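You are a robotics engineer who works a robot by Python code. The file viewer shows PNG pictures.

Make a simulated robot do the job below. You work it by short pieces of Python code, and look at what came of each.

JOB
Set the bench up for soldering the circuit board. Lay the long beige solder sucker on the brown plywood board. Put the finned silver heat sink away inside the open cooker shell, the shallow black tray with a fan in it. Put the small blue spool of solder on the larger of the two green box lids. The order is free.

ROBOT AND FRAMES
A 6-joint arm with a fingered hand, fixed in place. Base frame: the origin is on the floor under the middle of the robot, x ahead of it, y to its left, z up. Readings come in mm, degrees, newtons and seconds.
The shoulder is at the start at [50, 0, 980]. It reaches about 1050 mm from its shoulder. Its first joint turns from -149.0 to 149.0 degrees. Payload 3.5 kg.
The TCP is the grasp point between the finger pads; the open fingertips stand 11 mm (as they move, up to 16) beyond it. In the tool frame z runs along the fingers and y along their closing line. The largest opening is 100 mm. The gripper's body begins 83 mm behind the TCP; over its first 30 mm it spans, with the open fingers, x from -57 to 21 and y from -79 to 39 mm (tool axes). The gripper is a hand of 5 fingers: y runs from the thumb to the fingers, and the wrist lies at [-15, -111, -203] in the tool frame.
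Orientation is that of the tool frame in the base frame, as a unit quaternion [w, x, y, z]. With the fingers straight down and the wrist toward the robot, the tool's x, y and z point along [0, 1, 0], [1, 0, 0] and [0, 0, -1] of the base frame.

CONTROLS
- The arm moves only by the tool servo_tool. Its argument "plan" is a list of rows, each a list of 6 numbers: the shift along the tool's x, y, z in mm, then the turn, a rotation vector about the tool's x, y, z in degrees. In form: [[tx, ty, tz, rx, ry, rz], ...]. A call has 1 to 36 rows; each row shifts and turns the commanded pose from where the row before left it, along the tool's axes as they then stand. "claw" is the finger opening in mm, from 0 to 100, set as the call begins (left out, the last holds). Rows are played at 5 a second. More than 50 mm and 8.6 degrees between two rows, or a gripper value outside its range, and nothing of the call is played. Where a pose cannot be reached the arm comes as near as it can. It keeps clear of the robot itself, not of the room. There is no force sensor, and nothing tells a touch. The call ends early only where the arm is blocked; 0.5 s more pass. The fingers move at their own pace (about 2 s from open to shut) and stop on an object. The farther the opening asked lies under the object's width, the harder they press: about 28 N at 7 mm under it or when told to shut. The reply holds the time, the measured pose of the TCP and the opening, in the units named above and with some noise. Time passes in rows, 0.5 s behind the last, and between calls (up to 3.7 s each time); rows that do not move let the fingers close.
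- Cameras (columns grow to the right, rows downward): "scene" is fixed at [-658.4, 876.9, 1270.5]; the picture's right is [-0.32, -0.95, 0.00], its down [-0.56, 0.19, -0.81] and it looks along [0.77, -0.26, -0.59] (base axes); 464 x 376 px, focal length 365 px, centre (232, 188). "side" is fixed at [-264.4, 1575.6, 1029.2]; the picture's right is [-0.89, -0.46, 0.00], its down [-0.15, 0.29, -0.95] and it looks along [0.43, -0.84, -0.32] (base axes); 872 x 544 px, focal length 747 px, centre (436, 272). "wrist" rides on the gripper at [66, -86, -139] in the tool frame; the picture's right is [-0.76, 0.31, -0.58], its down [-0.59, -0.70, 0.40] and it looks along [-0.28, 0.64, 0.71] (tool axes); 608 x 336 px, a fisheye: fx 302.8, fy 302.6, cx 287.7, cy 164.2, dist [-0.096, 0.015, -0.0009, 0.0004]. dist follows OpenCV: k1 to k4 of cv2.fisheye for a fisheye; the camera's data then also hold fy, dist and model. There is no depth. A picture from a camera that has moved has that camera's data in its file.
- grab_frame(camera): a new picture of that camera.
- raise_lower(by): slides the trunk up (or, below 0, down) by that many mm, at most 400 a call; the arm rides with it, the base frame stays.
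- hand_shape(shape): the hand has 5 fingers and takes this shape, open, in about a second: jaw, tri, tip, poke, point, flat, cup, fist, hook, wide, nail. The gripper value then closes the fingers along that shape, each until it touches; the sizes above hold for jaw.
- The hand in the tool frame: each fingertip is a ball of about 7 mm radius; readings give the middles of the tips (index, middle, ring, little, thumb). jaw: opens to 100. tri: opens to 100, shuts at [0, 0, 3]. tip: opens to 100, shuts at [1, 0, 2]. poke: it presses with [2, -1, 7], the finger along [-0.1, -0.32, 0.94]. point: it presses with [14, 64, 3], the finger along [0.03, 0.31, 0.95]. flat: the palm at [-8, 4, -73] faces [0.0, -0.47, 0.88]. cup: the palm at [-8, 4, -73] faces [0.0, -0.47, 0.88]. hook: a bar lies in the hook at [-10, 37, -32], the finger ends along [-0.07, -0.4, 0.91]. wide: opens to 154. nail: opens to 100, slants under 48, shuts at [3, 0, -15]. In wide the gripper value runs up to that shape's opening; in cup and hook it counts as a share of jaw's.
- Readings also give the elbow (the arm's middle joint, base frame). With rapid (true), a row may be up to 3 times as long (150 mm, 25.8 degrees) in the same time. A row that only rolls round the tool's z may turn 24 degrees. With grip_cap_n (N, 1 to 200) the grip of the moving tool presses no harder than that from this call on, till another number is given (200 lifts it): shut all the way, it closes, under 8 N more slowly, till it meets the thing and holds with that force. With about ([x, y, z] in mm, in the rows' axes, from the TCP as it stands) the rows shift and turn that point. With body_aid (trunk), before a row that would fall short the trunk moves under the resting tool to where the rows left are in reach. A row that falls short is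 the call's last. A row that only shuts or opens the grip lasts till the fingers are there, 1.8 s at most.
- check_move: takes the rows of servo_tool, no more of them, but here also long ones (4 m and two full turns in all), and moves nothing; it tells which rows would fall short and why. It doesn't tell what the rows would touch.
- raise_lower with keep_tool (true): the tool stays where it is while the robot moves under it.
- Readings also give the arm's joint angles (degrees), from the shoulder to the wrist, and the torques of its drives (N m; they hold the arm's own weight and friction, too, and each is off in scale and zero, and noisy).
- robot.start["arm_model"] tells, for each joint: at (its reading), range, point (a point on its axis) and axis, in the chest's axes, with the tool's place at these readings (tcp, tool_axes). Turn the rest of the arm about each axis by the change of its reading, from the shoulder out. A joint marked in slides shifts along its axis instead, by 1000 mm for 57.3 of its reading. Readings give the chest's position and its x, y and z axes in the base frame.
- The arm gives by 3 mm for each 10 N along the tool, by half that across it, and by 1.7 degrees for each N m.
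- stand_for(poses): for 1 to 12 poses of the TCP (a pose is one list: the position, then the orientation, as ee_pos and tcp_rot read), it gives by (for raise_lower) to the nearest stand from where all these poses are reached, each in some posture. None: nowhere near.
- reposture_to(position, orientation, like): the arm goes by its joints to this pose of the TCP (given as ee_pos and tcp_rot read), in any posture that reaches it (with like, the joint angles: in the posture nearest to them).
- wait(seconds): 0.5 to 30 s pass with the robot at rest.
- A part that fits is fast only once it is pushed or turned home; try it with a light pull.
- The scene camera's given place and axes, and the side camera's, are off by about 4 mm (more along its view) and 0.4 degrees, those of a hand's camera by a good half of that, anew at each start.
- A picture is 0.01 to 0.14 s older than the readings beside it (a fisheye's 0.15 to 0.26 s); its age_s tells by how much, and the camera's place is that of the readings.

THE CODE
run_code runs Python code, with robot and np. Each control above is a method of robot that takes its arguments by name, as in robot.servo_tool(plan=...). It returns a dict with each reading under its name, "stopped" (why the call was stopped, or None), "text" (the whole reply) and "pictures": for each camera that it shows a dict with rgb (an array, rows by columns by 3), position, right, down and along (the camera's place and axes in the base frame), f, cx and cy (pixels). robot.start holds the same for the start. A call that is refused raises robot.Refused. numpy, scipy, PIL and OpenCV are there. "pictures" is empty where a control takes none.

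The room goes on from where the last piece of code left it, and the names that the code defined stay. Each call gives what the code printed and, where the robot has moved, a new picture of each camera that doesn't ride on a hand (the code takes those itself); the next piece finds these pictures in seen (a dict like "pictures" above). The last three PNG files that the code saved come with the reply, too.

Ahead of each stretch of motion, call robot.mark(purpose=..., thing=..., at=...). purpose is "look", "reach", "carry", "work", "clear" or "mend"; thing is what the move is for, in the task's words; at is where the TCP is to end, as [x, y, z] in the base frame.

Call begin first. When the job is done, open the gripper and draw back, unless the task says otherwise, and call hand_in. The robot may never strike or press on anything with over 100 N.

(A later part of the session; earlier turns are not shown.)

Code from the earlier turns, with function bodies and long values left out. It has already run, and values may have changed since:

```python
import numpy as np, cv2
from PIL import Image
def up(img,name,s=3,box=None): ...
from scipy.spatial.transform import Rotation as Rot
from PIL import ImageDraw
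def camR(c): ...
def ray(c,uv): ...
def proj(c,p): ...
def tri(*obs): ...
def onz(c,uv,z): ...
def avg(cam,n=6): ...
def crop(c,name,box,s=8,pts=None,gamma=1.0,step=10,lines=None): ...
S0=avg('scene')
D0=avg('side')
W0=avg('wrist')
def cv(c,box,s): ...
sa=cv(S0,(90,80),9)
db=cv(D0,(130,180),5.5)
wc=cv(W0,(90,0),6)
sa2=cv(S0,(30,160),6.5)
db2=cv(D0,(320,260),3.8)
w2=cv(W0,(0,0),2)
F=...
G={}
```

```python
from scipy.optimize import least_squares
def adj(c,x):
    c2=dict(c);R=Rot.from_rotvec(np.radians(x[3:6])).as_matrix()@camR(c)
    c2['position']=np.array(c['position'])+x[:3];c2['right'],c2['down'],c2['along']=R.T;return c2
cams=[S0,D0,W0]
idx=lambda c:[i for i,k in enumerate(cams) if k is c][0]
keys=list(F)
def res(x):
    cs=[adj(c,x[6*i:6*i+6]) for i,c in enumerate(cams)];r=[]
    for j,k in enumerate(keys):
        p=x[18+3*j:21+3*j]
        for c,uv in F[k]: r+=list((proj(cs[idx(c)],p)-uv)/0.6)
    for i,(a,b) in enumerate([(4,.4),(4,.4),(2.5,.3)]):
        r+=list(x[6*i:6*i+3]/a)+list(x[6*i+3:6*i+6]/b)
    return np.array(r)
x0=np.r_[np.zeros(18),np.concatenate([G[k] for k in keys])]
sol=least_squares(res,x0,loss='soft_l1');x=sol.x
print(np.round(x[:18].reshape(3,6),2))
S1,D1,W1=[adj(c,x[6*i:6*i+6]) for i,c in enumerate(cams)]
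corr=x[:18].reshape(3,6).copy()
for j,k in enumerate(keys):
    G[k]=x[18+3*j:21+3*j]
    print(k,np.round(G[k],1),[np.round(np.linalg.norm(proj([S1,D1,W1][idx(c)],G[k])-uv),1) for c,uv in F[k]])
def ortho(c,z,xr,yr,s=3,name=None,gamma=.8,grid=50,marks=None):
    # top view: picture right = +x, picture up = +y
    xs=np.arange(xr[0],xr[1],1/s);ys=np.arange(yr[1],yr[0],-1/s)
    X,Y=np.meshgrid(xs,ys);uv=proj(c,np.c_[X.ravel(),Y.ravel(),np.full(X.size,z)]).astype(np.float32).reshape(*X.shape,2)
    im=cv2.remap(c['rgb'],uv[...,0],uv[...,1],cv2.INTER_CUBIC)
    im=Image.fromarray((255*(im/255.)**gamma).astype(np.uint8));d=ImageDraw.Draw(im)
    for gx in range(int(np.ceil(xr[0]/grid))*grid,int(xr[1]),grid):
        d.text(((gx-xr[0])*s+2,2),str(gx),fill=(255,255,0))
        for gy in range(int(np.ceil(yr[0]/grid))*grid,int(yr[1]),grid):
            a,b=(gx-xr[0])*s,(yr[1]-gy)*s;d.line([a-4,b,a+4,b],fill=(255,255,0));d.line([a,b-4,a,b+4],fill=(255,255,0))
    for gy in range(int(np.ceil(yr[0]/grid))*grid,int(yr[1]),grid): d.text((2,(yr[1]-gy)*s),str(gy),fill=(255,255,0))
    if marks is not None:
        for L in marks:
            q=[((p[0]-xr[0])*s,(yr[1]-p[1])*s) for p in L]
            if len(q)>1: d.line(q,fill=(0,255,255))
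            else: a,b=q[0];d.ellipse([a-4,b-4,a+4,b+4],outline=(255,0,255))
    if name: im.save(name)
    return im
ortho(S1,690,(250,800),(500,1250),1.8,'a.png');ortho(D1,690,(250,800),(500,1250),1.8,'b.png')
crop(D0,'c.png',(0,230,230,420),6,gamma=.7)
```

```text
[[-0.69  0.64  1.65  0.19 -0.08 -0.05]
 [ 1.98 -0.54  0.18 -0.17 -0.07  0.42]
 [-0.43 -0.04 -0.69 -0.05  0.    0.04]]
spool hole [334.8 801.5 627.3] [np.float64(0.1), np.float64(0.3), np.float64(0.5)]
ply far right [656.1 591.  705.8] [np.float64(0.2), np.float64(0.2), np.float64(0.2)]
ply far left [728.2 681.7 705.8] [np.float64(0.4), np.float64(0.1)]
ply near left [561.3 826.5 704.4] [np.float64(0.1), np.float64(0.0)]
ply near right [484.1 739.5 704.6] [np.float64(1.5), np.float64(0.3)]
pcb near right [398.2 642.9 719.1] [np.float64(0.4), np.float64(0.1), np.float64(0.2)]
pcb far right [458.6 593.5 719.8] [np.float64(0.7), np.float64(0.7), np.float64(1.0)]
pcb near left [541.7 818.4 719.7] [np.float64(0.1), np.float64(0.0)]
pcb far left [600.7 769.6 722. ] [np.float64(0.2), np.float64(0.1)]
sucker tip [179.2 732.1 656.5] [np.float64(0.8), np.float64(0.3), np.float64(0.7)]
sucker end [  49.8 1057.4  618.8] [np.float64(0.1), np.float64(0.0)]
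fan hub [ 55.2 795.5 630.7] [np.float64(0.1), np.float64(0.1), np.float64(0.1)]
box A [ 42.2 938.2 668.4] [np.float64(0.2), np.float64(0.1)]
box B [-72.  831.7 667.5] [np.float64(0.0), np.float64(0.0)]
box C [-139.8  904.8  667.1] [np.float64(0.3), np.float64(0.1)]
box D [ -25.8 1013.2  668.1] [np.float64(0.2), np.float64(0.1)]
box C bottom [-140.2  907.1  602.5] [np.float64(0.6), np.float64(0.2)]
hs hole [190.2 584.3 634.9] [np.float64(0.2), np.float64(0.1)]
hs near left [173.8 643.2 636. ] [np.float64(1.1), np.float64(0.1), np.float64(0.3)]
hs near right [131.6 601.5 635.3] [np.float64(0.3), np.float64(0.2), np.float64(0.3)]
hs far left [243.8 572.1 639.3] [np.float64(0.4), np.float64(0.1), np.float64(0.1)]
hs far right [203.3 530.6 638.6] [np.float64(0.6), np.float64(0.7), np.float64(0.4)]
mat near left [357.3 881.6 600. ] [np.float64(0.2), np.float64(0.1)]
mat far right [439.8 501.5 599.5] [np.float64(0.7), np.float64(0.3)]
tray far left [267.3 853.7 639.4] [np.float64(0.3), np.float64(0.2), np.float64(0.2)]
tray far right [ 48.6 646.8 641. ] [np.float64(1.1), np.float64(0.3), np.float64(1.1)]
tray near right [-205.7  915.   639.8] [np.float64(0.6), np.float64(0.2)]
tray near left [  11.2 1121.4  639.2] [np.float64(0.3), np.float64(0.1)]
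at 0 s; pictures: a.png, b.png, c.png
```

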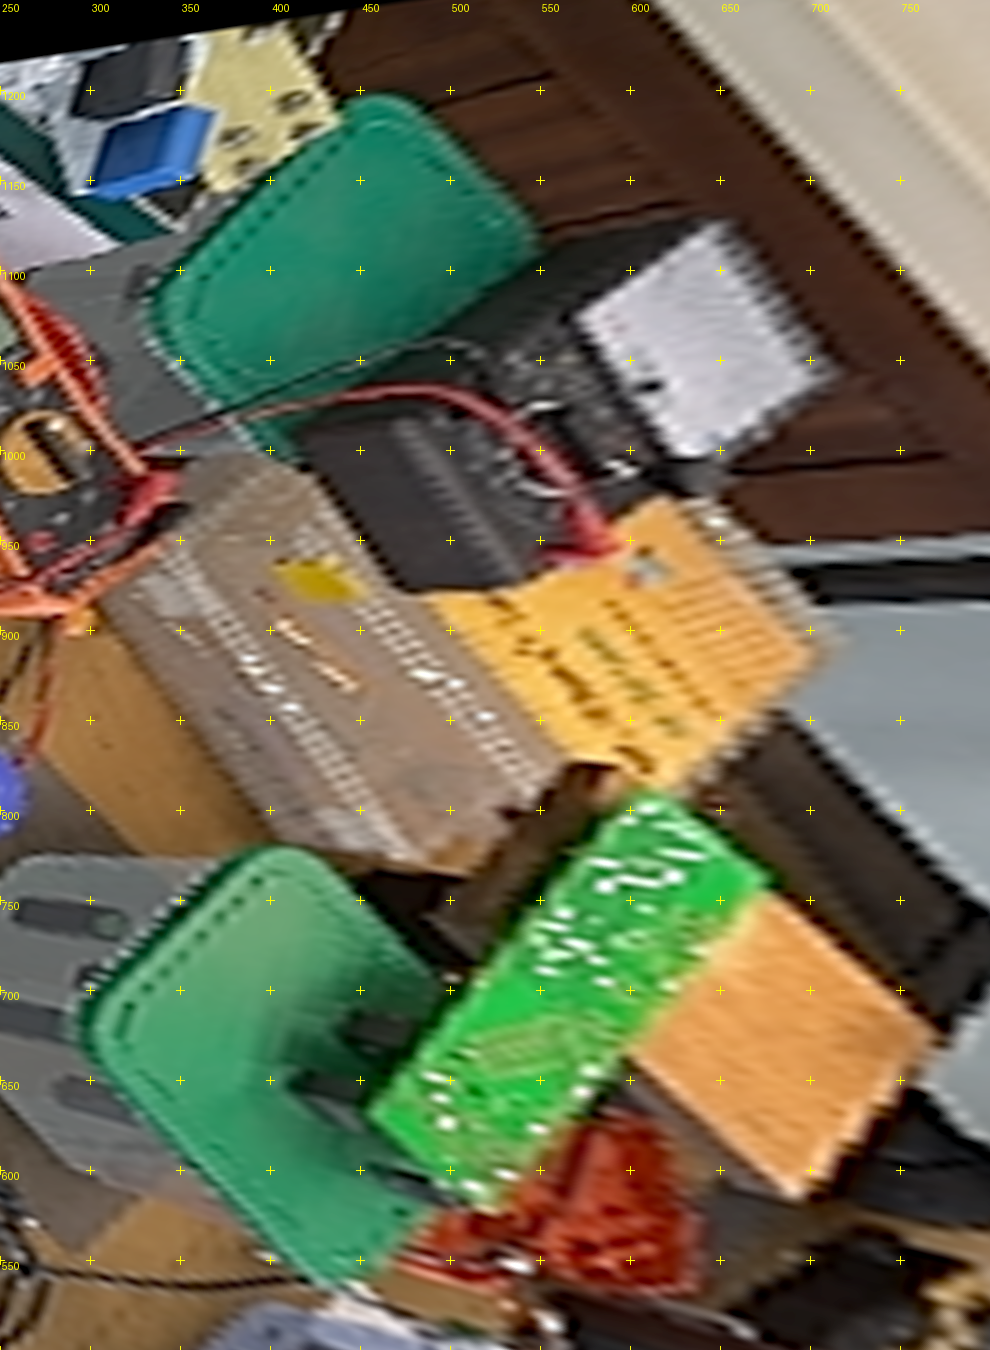

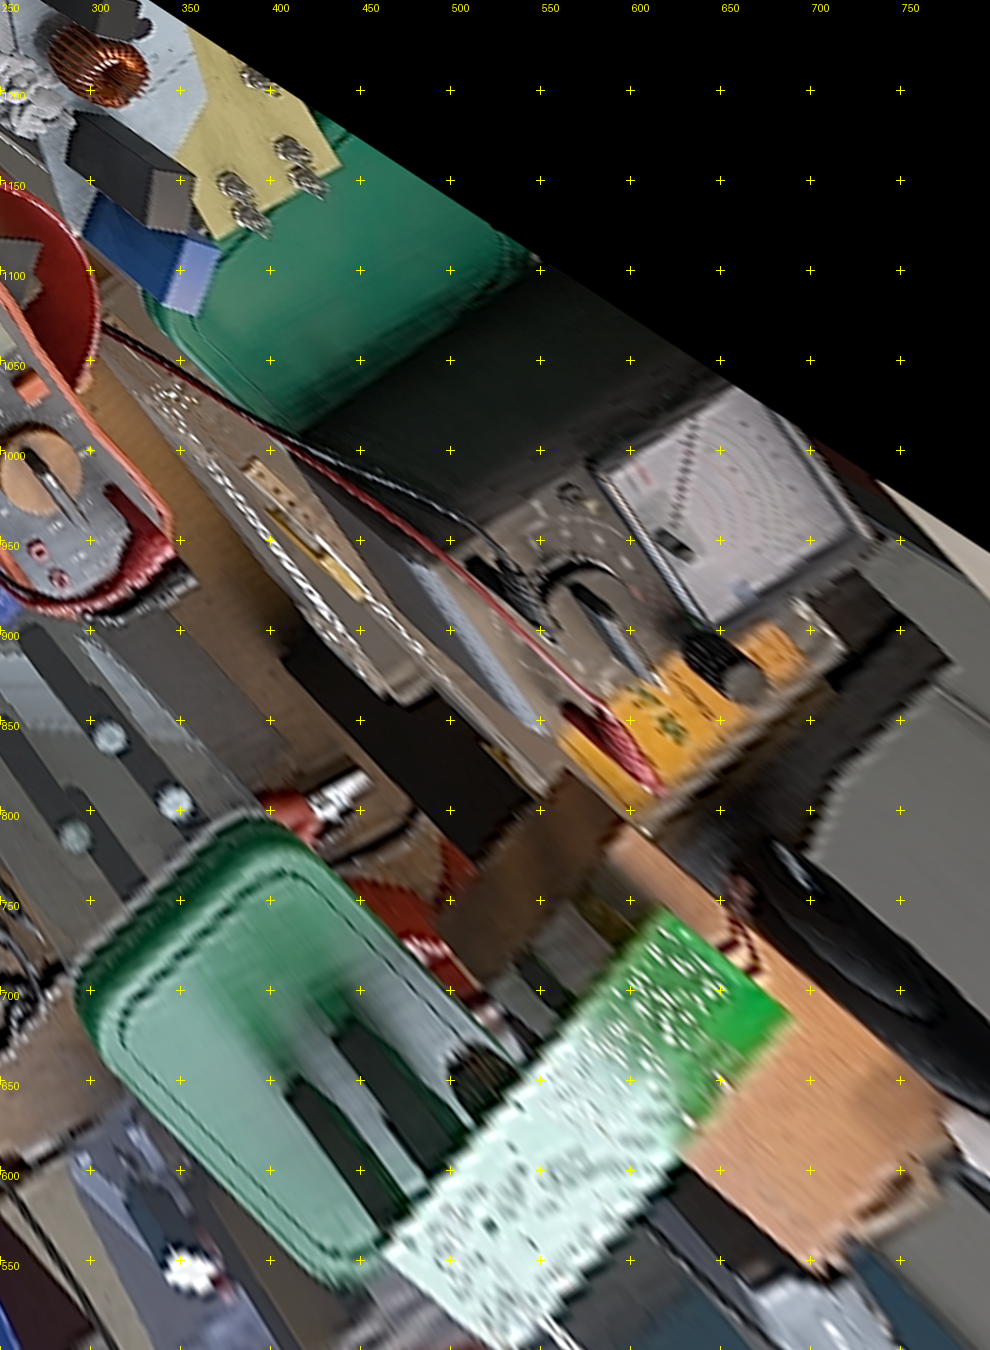

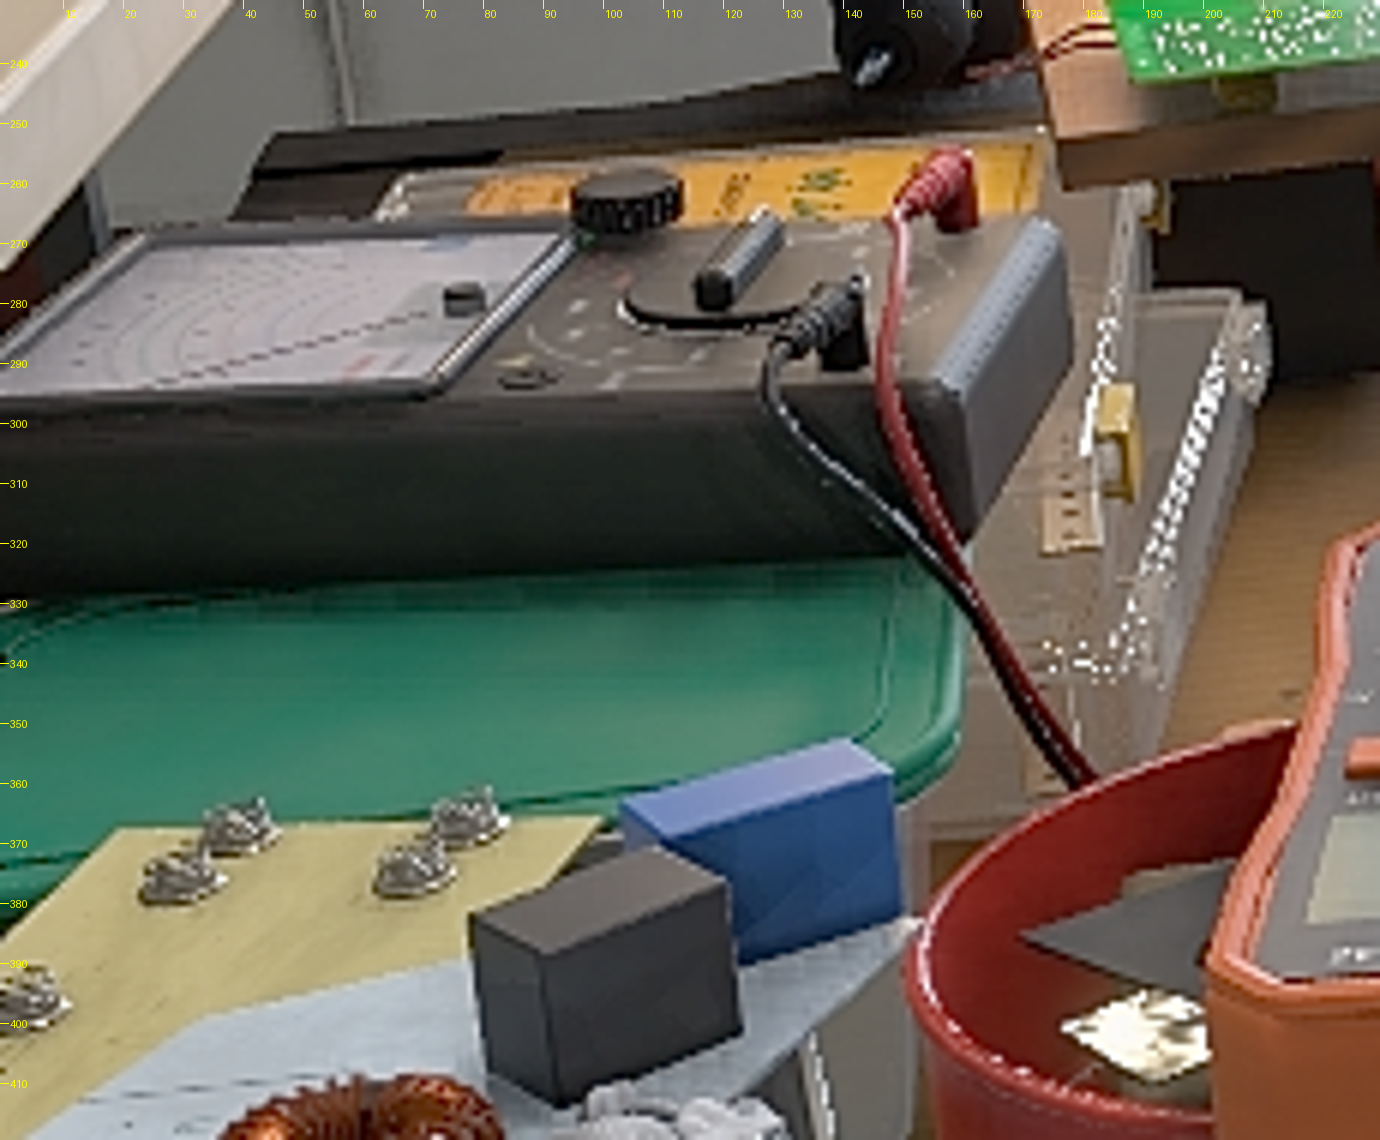

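```python
A0=np.radians(-45);U=np.array([np.cos(A0),np.sin(A0),0]);V=np.array([-np.sin(A0),np.cos(A0),0]);Z=np.array([0,0,1.])
def B(u,v,z): return u*U+v*V+z*Z
def toB(p): p=np.array(p,float);return np.round([p@U,p@V,p[2]],1)
def orthoB(c,z,ur,vr,s=3,name=None,gamma=.8,grid=50,marks=None):
    us=np.arange(ur[0],ur[1],1/s);vs=np.arange(vr[1],vr[0],-1/s)
    X,Y=np.meshgrid(us,vs);pts=X.reshape(-1,1)*U+Y.reshape(-1,1)*V+z*Z
    uv=proj(c,pts).astype(np.float32).reshape(*X.shape,2)
    im=cv2.remap(c['rgb'],uv[...,0],uv[...,1],cv2.INTER_CUBIC)
    im=Image.fromarray((255*(im/255.)**gamma).astype(np.uint8));d=ImageDraw.Draw(im)
    for gx in range(int(np.ceil(ur[0]/grid))*grid,int(ur[1]),grid):
        d.text(((gx-ur[0])*s+2,2),str(gx),fill=(255,255,0))
        for gy in range(int(np.ceil(vr[0]/grid))*grid,int(vr[1]),grid):
            a,b=(gx-ur[0])*s,(vr[1]-gy)*s;d.line([a-4,b,a+4,b],fill=(255,255,0));d.line([a,b-4,a,b+4],fill=(255,255,0))
    for gy in range(int(np.ceil(vr[0]/grid))*grid,int(vr[1]),grid): d.text((2,(vr[1]-gy)*s),str(gy),fill=(255,255,0))
    if marks is not None:
        for L in marks:
            q=[((p[0]-ur[0])*s,(vr[1]-p[1])*s) for p in L]
            if len(q)>1: d.line(q,fill=(0,255,255))
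            else: a,b=q[0];d.ellipse([a-4,b-4,a+4,b+4],outline=(255,0,255))
    if name: im.save(name)
    return im
def hcat(ims,name):
    W=sum(i.width for i in ims);H=max(i.height for i in ims);o=Image.new('RGB',(W,H));x=0
    for i in ims:o.paste(i,(x,0));x+=i.width
    o.save(name)
for k in keys: print(k,toB(G[k]))
hcat([orthoB(c,690,(-570,-320),(950,1220),3) for c in (S1,D1)],'a.png')
hcat([orthoB(c,690,(-320,-40),(650,890),2) for c in (S1,D1,W1)],'b.png')
orthoB(W1,600,(-650,0),(450,950),2.2,'c.png')
```

```text
spool hole [-330.   803.5  627.3]
ply far right [ 46.  881.8 705.8]
ply far left [ 32.9 996.9 705.8]
ply near left [-187.5  981.3  704.4]
ply near right [-180.6  865.3  704.6]
pcb near right [-173.   736.2  719.1]
pcb far right [-95.4 744.  719.8]
pcb near left [-195.6  961.7  719.7]
pcb far left [-119.4  969.   722. ]
sucker tip [-390.9  644.4  656.5]
sucker end [-712.4  782.9  618.8]
fan hub [-523.5  601.5  630.7]
box A [-633.6  693.2  668.4]
box B [-639.   537.2  667.5]
box C [-738.6  541.   667.1]
box D [-734.7  698.2  668.1]
box C bottom [-740.5  542.3  602.5]
hs hole [-278.7  547.7  634.9]
hs near left [-331.9  577.7  636. ]
hs near right [-332.2  518.3  635.3]
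hs far left [-232.1  576.9  639.3]
hs far right [-231.4  519.   638.6]
mat near left [-370.7  876.1  600. ]
mat far right [-43.7 665.6 599.5]
tray far left [-414.7  792.7  639.4]
tray far right [-422.9  491.7  641. ]
tray near right [-792.5  501.5  639.8]
tray near left [-785.1  800.9  639.2]
at 0 s; pictures: a.png, b.png, c.png
```

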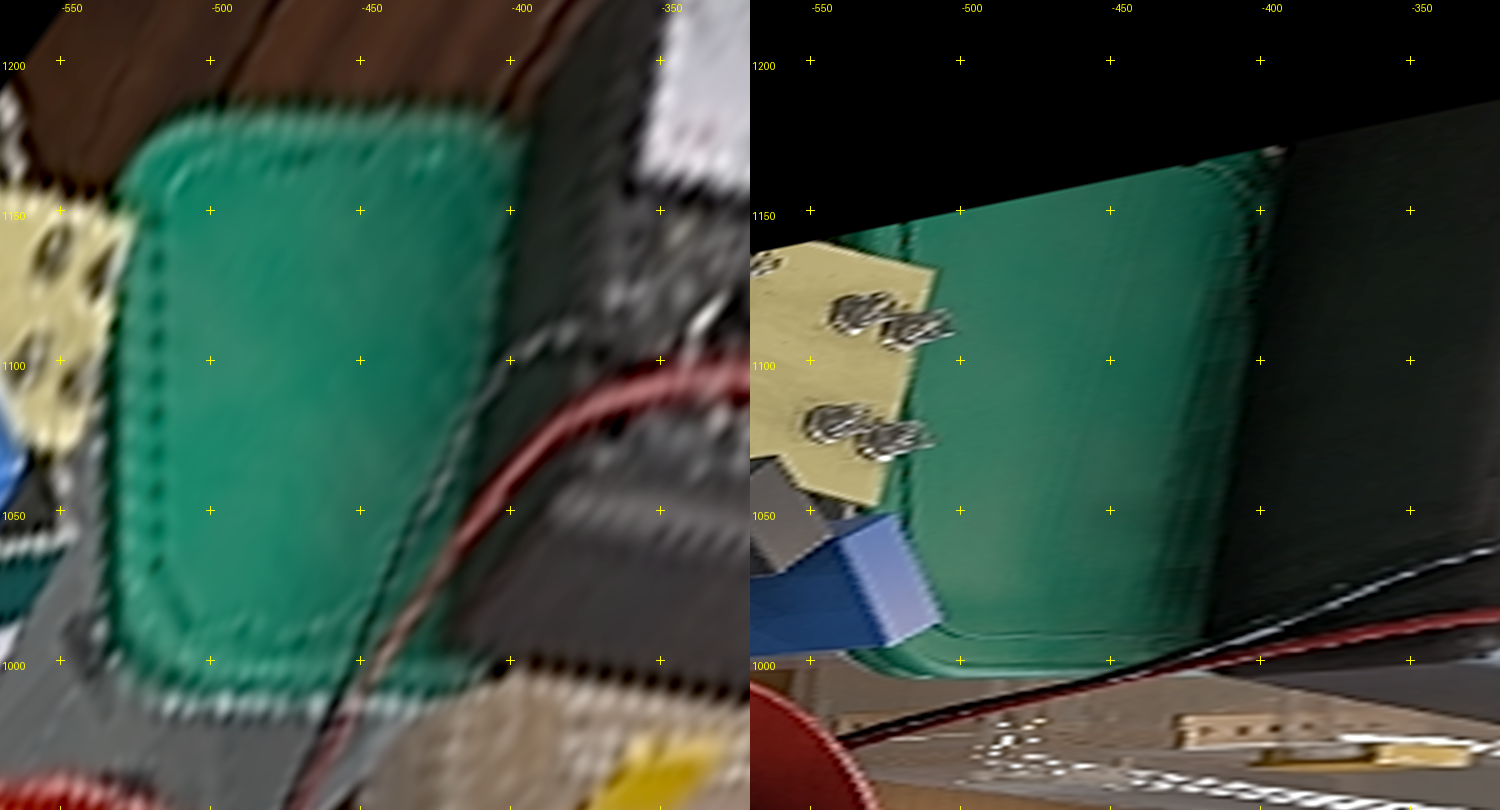

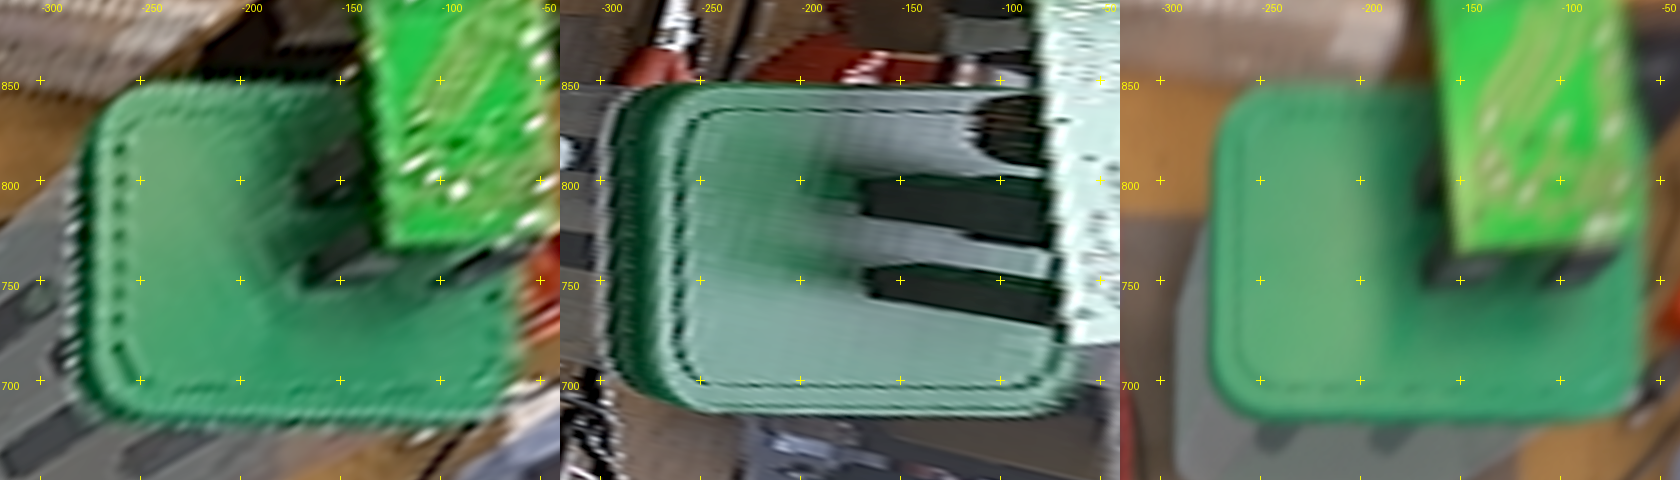

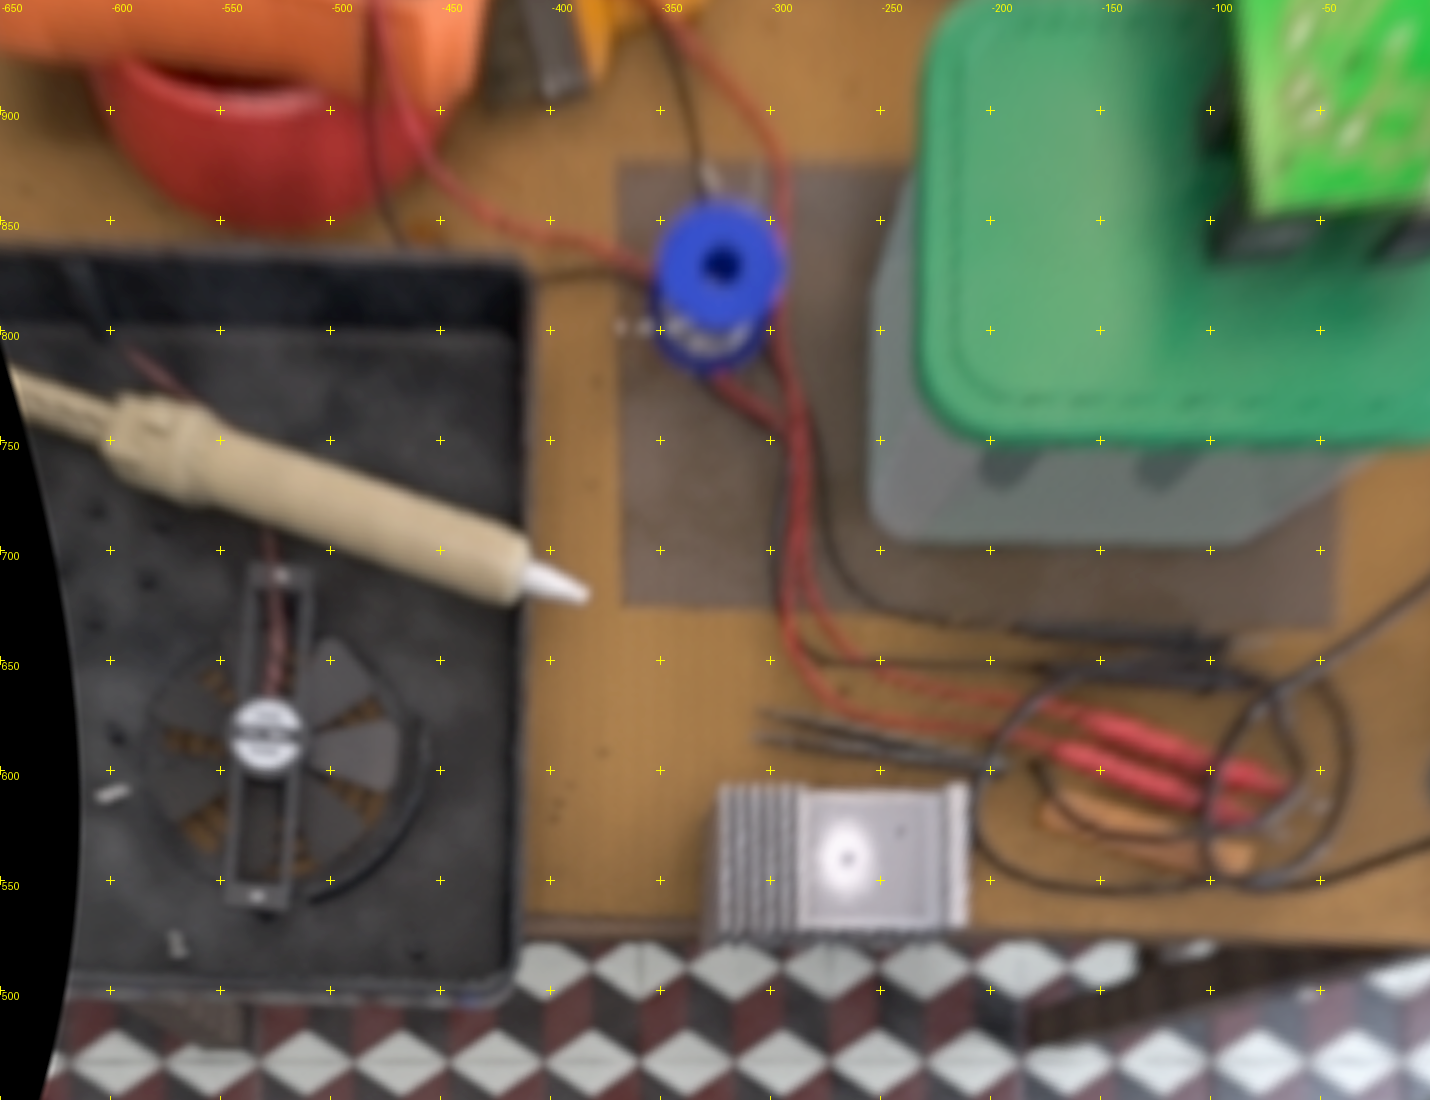

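```python
crop(S0,'a.png',(50,0,310,150),5.8,gamma=.7)
crop(D0,'b.png',(0,0,450,300),3.4,gamma=.7,step=20)
crop(W0,'c.png',(210,0,460,150),6,gamma=.7)
print(robot.start['arm_model'])
```

```text
{'at': [-101.59, 104.88, 0.0, 3.82, -38.51, -108.72, 90.04], 'range': [[-147.0, 147.0], [38.0, 138.0], [0.0, 0.0], [0.0, 19.0], [-164.0, 164.0], [-115.0, 115.0], [-172.0, 172.0]], 'point': [[50.7, -1.6, -129.7], [50.8, -1.9, 0.3], [-19.0, 338.8, 93.4], [-35.9, 420.9, 115.9], [-35.9, 420.9, 115.9], [-55.2, 515.5, 141.8], [-16.2, 515.7, 89.8]], 'axis': [[-0.0008, 0.0019, -1.0], [0.9796, 0.2008, -0.0004], [0.0, 0.0, 0.0], [-0.1939, 0.9463, 0.2588], [-0.1939, 0.9463, 0.2588], [0.7992, -0.0007, 0.6011], [0.6011, 0.0025, -0.7992]], 'slides': [False, False, False, True, False, False, False], 'tcp': [55.8, 531.1, -61.2], 'tool_axes': [[-0.0004, 1.0, 0.0028], [1.0, 0.0004, -0.0009], [-0.0009, 0.0028, -1.0]]}
at 0 s; pictures: a.png, b.png, c.png
```

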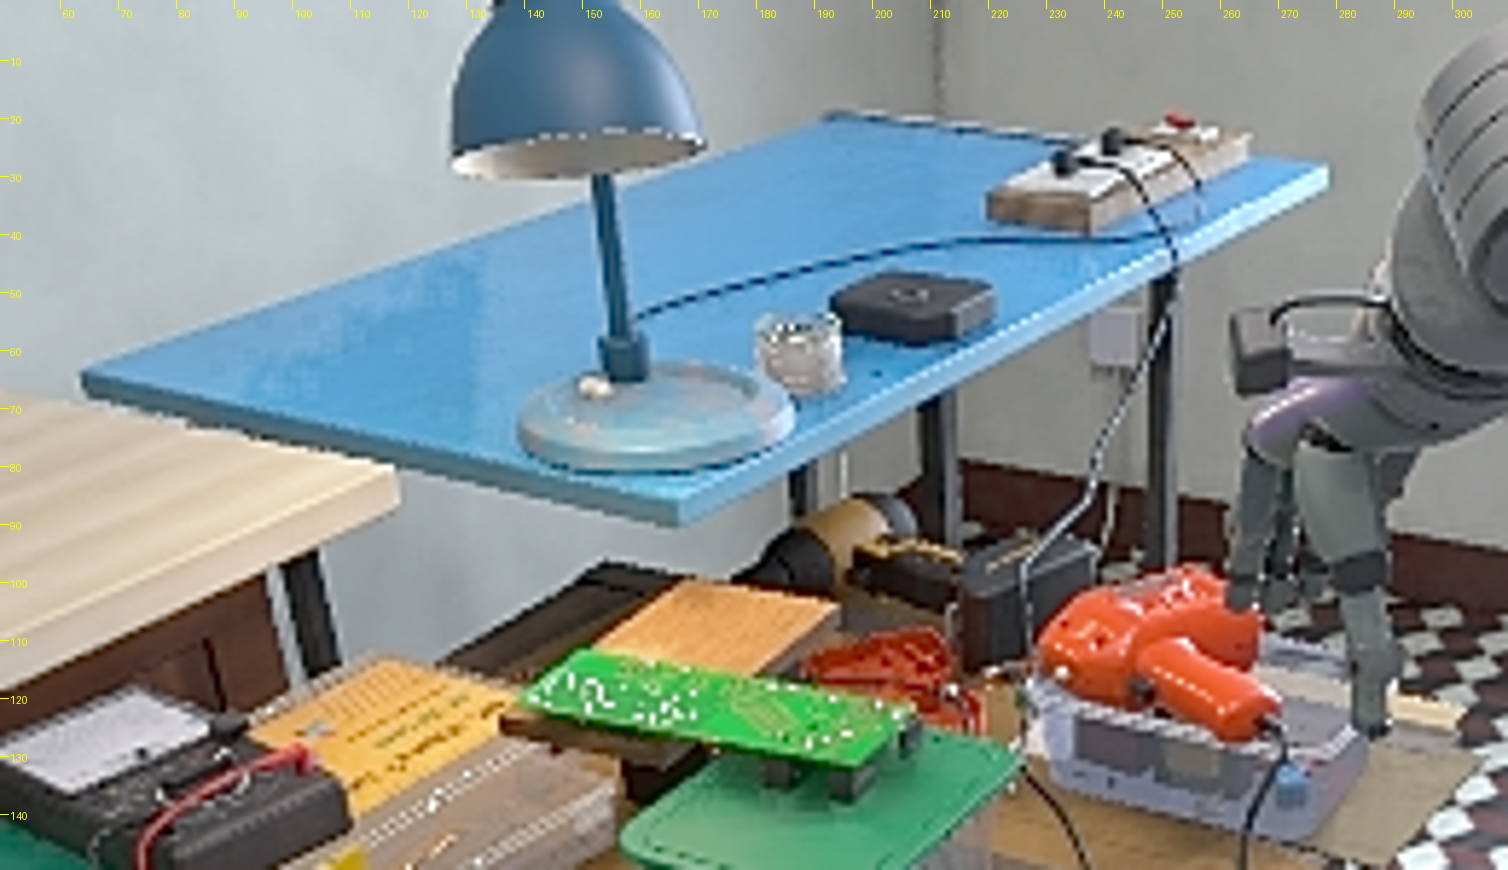

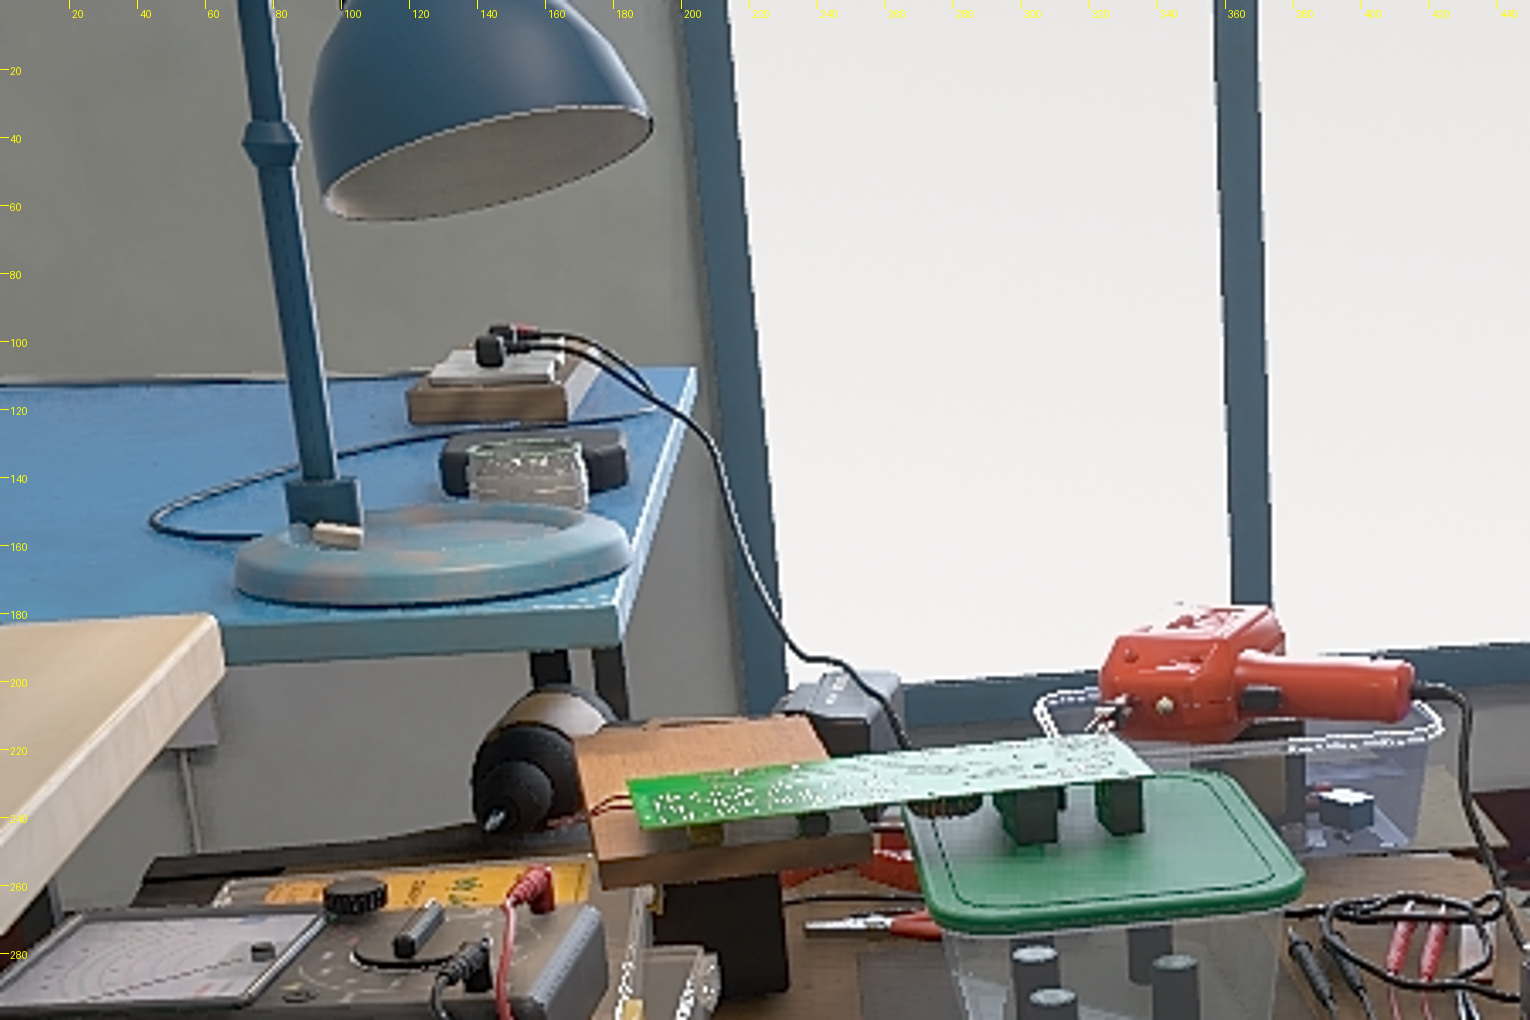

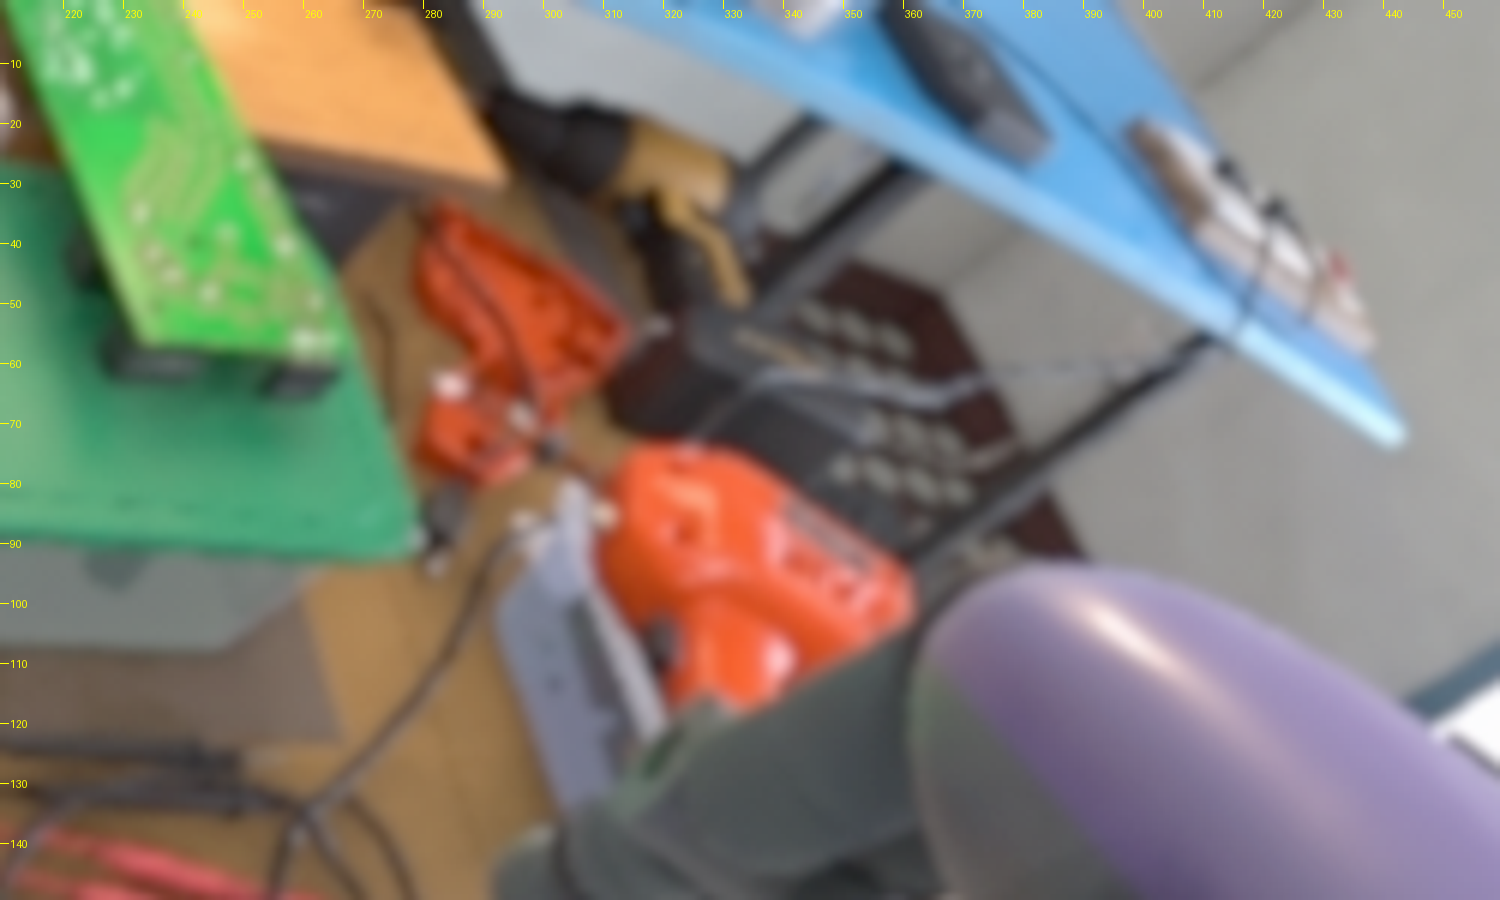

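```python
s3=cv(S1,(50,0),5.8);d3=cv(D1,(0,0),3.4);w3=cv(W1,(210,0),6)
sa=cv(S1,(90,80),9); db=cv(D1,(130,180),5.5); wc=cv(W1,(90,0),6)
sa2=cv(S1,(30,160),6.5); db2=cv(D1,(320,260),3.8); sc2=cv(S1,(0,105),11); w2=cv(W1,(0,0),2)
T={'blue near corner top':[s3(680,500),d3(616,606)],
'blue near corner bot':[s3(680,527),d3(616,645)],
'blue far corner top':[s3(1328,165),d3(696,367),w3(1405,432)],
'counter corner':[s3(396,466),d3(215,614)],
'lamp rim centre':[s3(578,155),d3(490,162)],
'lamp base centre':[s3(656,420),d3(433,555)],
'drill tip':[s3(735,580),d3(488,825)],
'drill body top':[s3(830,505),d3(555,690),w3(690,130)],
'batt top':[s3(1010,553),d3(835,690),w3(780,350)],
'gun top':[s3(1170,585),d3(1215,622),w3(835,535)],
'gun handle end':[s3(1270,720),d3(1412,688)],
'cable knee':[s3(1090,500),d3(805,657),w3(940,402)],
'cable edge':[s3(1175,260),d3(710,445)],
'yellow box corner':[sa(225,293),cv(D1,(0,230),6)(405,172)],
'sucker barrel end':[sa2(975,222),db2(437,215),wc(42,692)],
'sucker collar':[sa2(665,403),db2(382,445),w2(58,192)],
'sucker box end':[sa2(595,447),db2(375,505),w2(30,187)],
'sucker knob start':[sa2(340,595),db2(315,745)],
'mm top':[sc2(950,815),db(705,875)],
}
for k,v in T.items():
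    p,e=tri(*v);G[k]=p;print(k,p,toB(p),e)
print('block',toB(onz(*db(560,612),600)),toB(onz(*db(450,620),600)),toB(onz(*wc(1120,205),600)),toB(onz(*wc(1062,272),600)))
crop(D1,'a.png',(380,300,470,500),7,gamma=.8)
crop(S1,'b.png',(60,180,195,270),11,gamma=.8)
crop(W1,'c.png',(0,60,120,140),12,gamma=.8)
```

```text
blue near corner top [684.7 685.4 778.6] [-5.000e-01  9.688e+02  7.786e+02] [0.1, 0.1]
blue near corner bot [686.  687.1 759.8] [-8.000e-01  9.709e+02  7.598e+02] [0.5, 0.5]
blue far corner top [1385.7  -92.7  782. ] [1045.4  914.3  782. ] [0.6, 0.9, 1.5]
counter corner [748.3 855.7 799.7] [ -75.9 1134.2  799.7] [0.0, 0.0]
lamp rim centre [694.9 721.  987.9] [ -18.5 1001.2  987.9] [0.3, 0.3]
lamp base centre [818.8 676.9 789.4] [ 100.3 1057.6  789.4] [1.5, 1.5]
drill tip [874.1 622.3 632.8] [ 178.  1058.1  632.8] [8.9, 8.9]
drill body top [901.6 536.6 681.6] [ 258.1 1017.   681.6] [3.3, 1.2, 2.8]
batt top [780.3 432.  673.1] [246.3 857.2 673.1] [1.1, 0.8, 0.5]
gun top [521.9 412.9 745.1] [ 77.1 661.  745.1] [5.6, 10.2, 10.8]
gun handle end [406.  386.3 704.5] [ 13.9 560.2 704.5] [1.0, 1.0]
cable knee [903.1 324.2 659.9] [409.3 867.8 659.9] [2.8, 1.9, 3.6]
cable edge [1121.8  170.8  770.5] [672.5 914.  770.5] [6.8, 6.8]
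yellow box corner [717.8 890.7 689.9] [-122.3 1137.4  689.9] [1.2, 1.2]
sucker barrel end [169.9 757.2 654.3] [-415.3  655.6  654.3] [0.2, 0.8, 0.8]
sucker collar [114.3 897.3 638.2] [-553.7  715.3  638.2] [1.7, 1.2, 0.9]
sucker box end [ 98.5 927.8 636.3] [-586.4  725.7  636.3] [1.3, 1.4, 0.4]
sucker knob start [  61.7 1026.9  622.3] [-682.5  769.8  622.3] [1.5, 1.5]
mm top [263.1 997.8 697.3] [-519.5  891.6  697.3] [1.6, 1.6]
block [-82.  906.2 600. ] [-79.4 938.1 600. ] [103.9 981.6 600. ] [ 46.  919.9 600. ]
at 0 s; pictures: a.png, b.png, c.png
```

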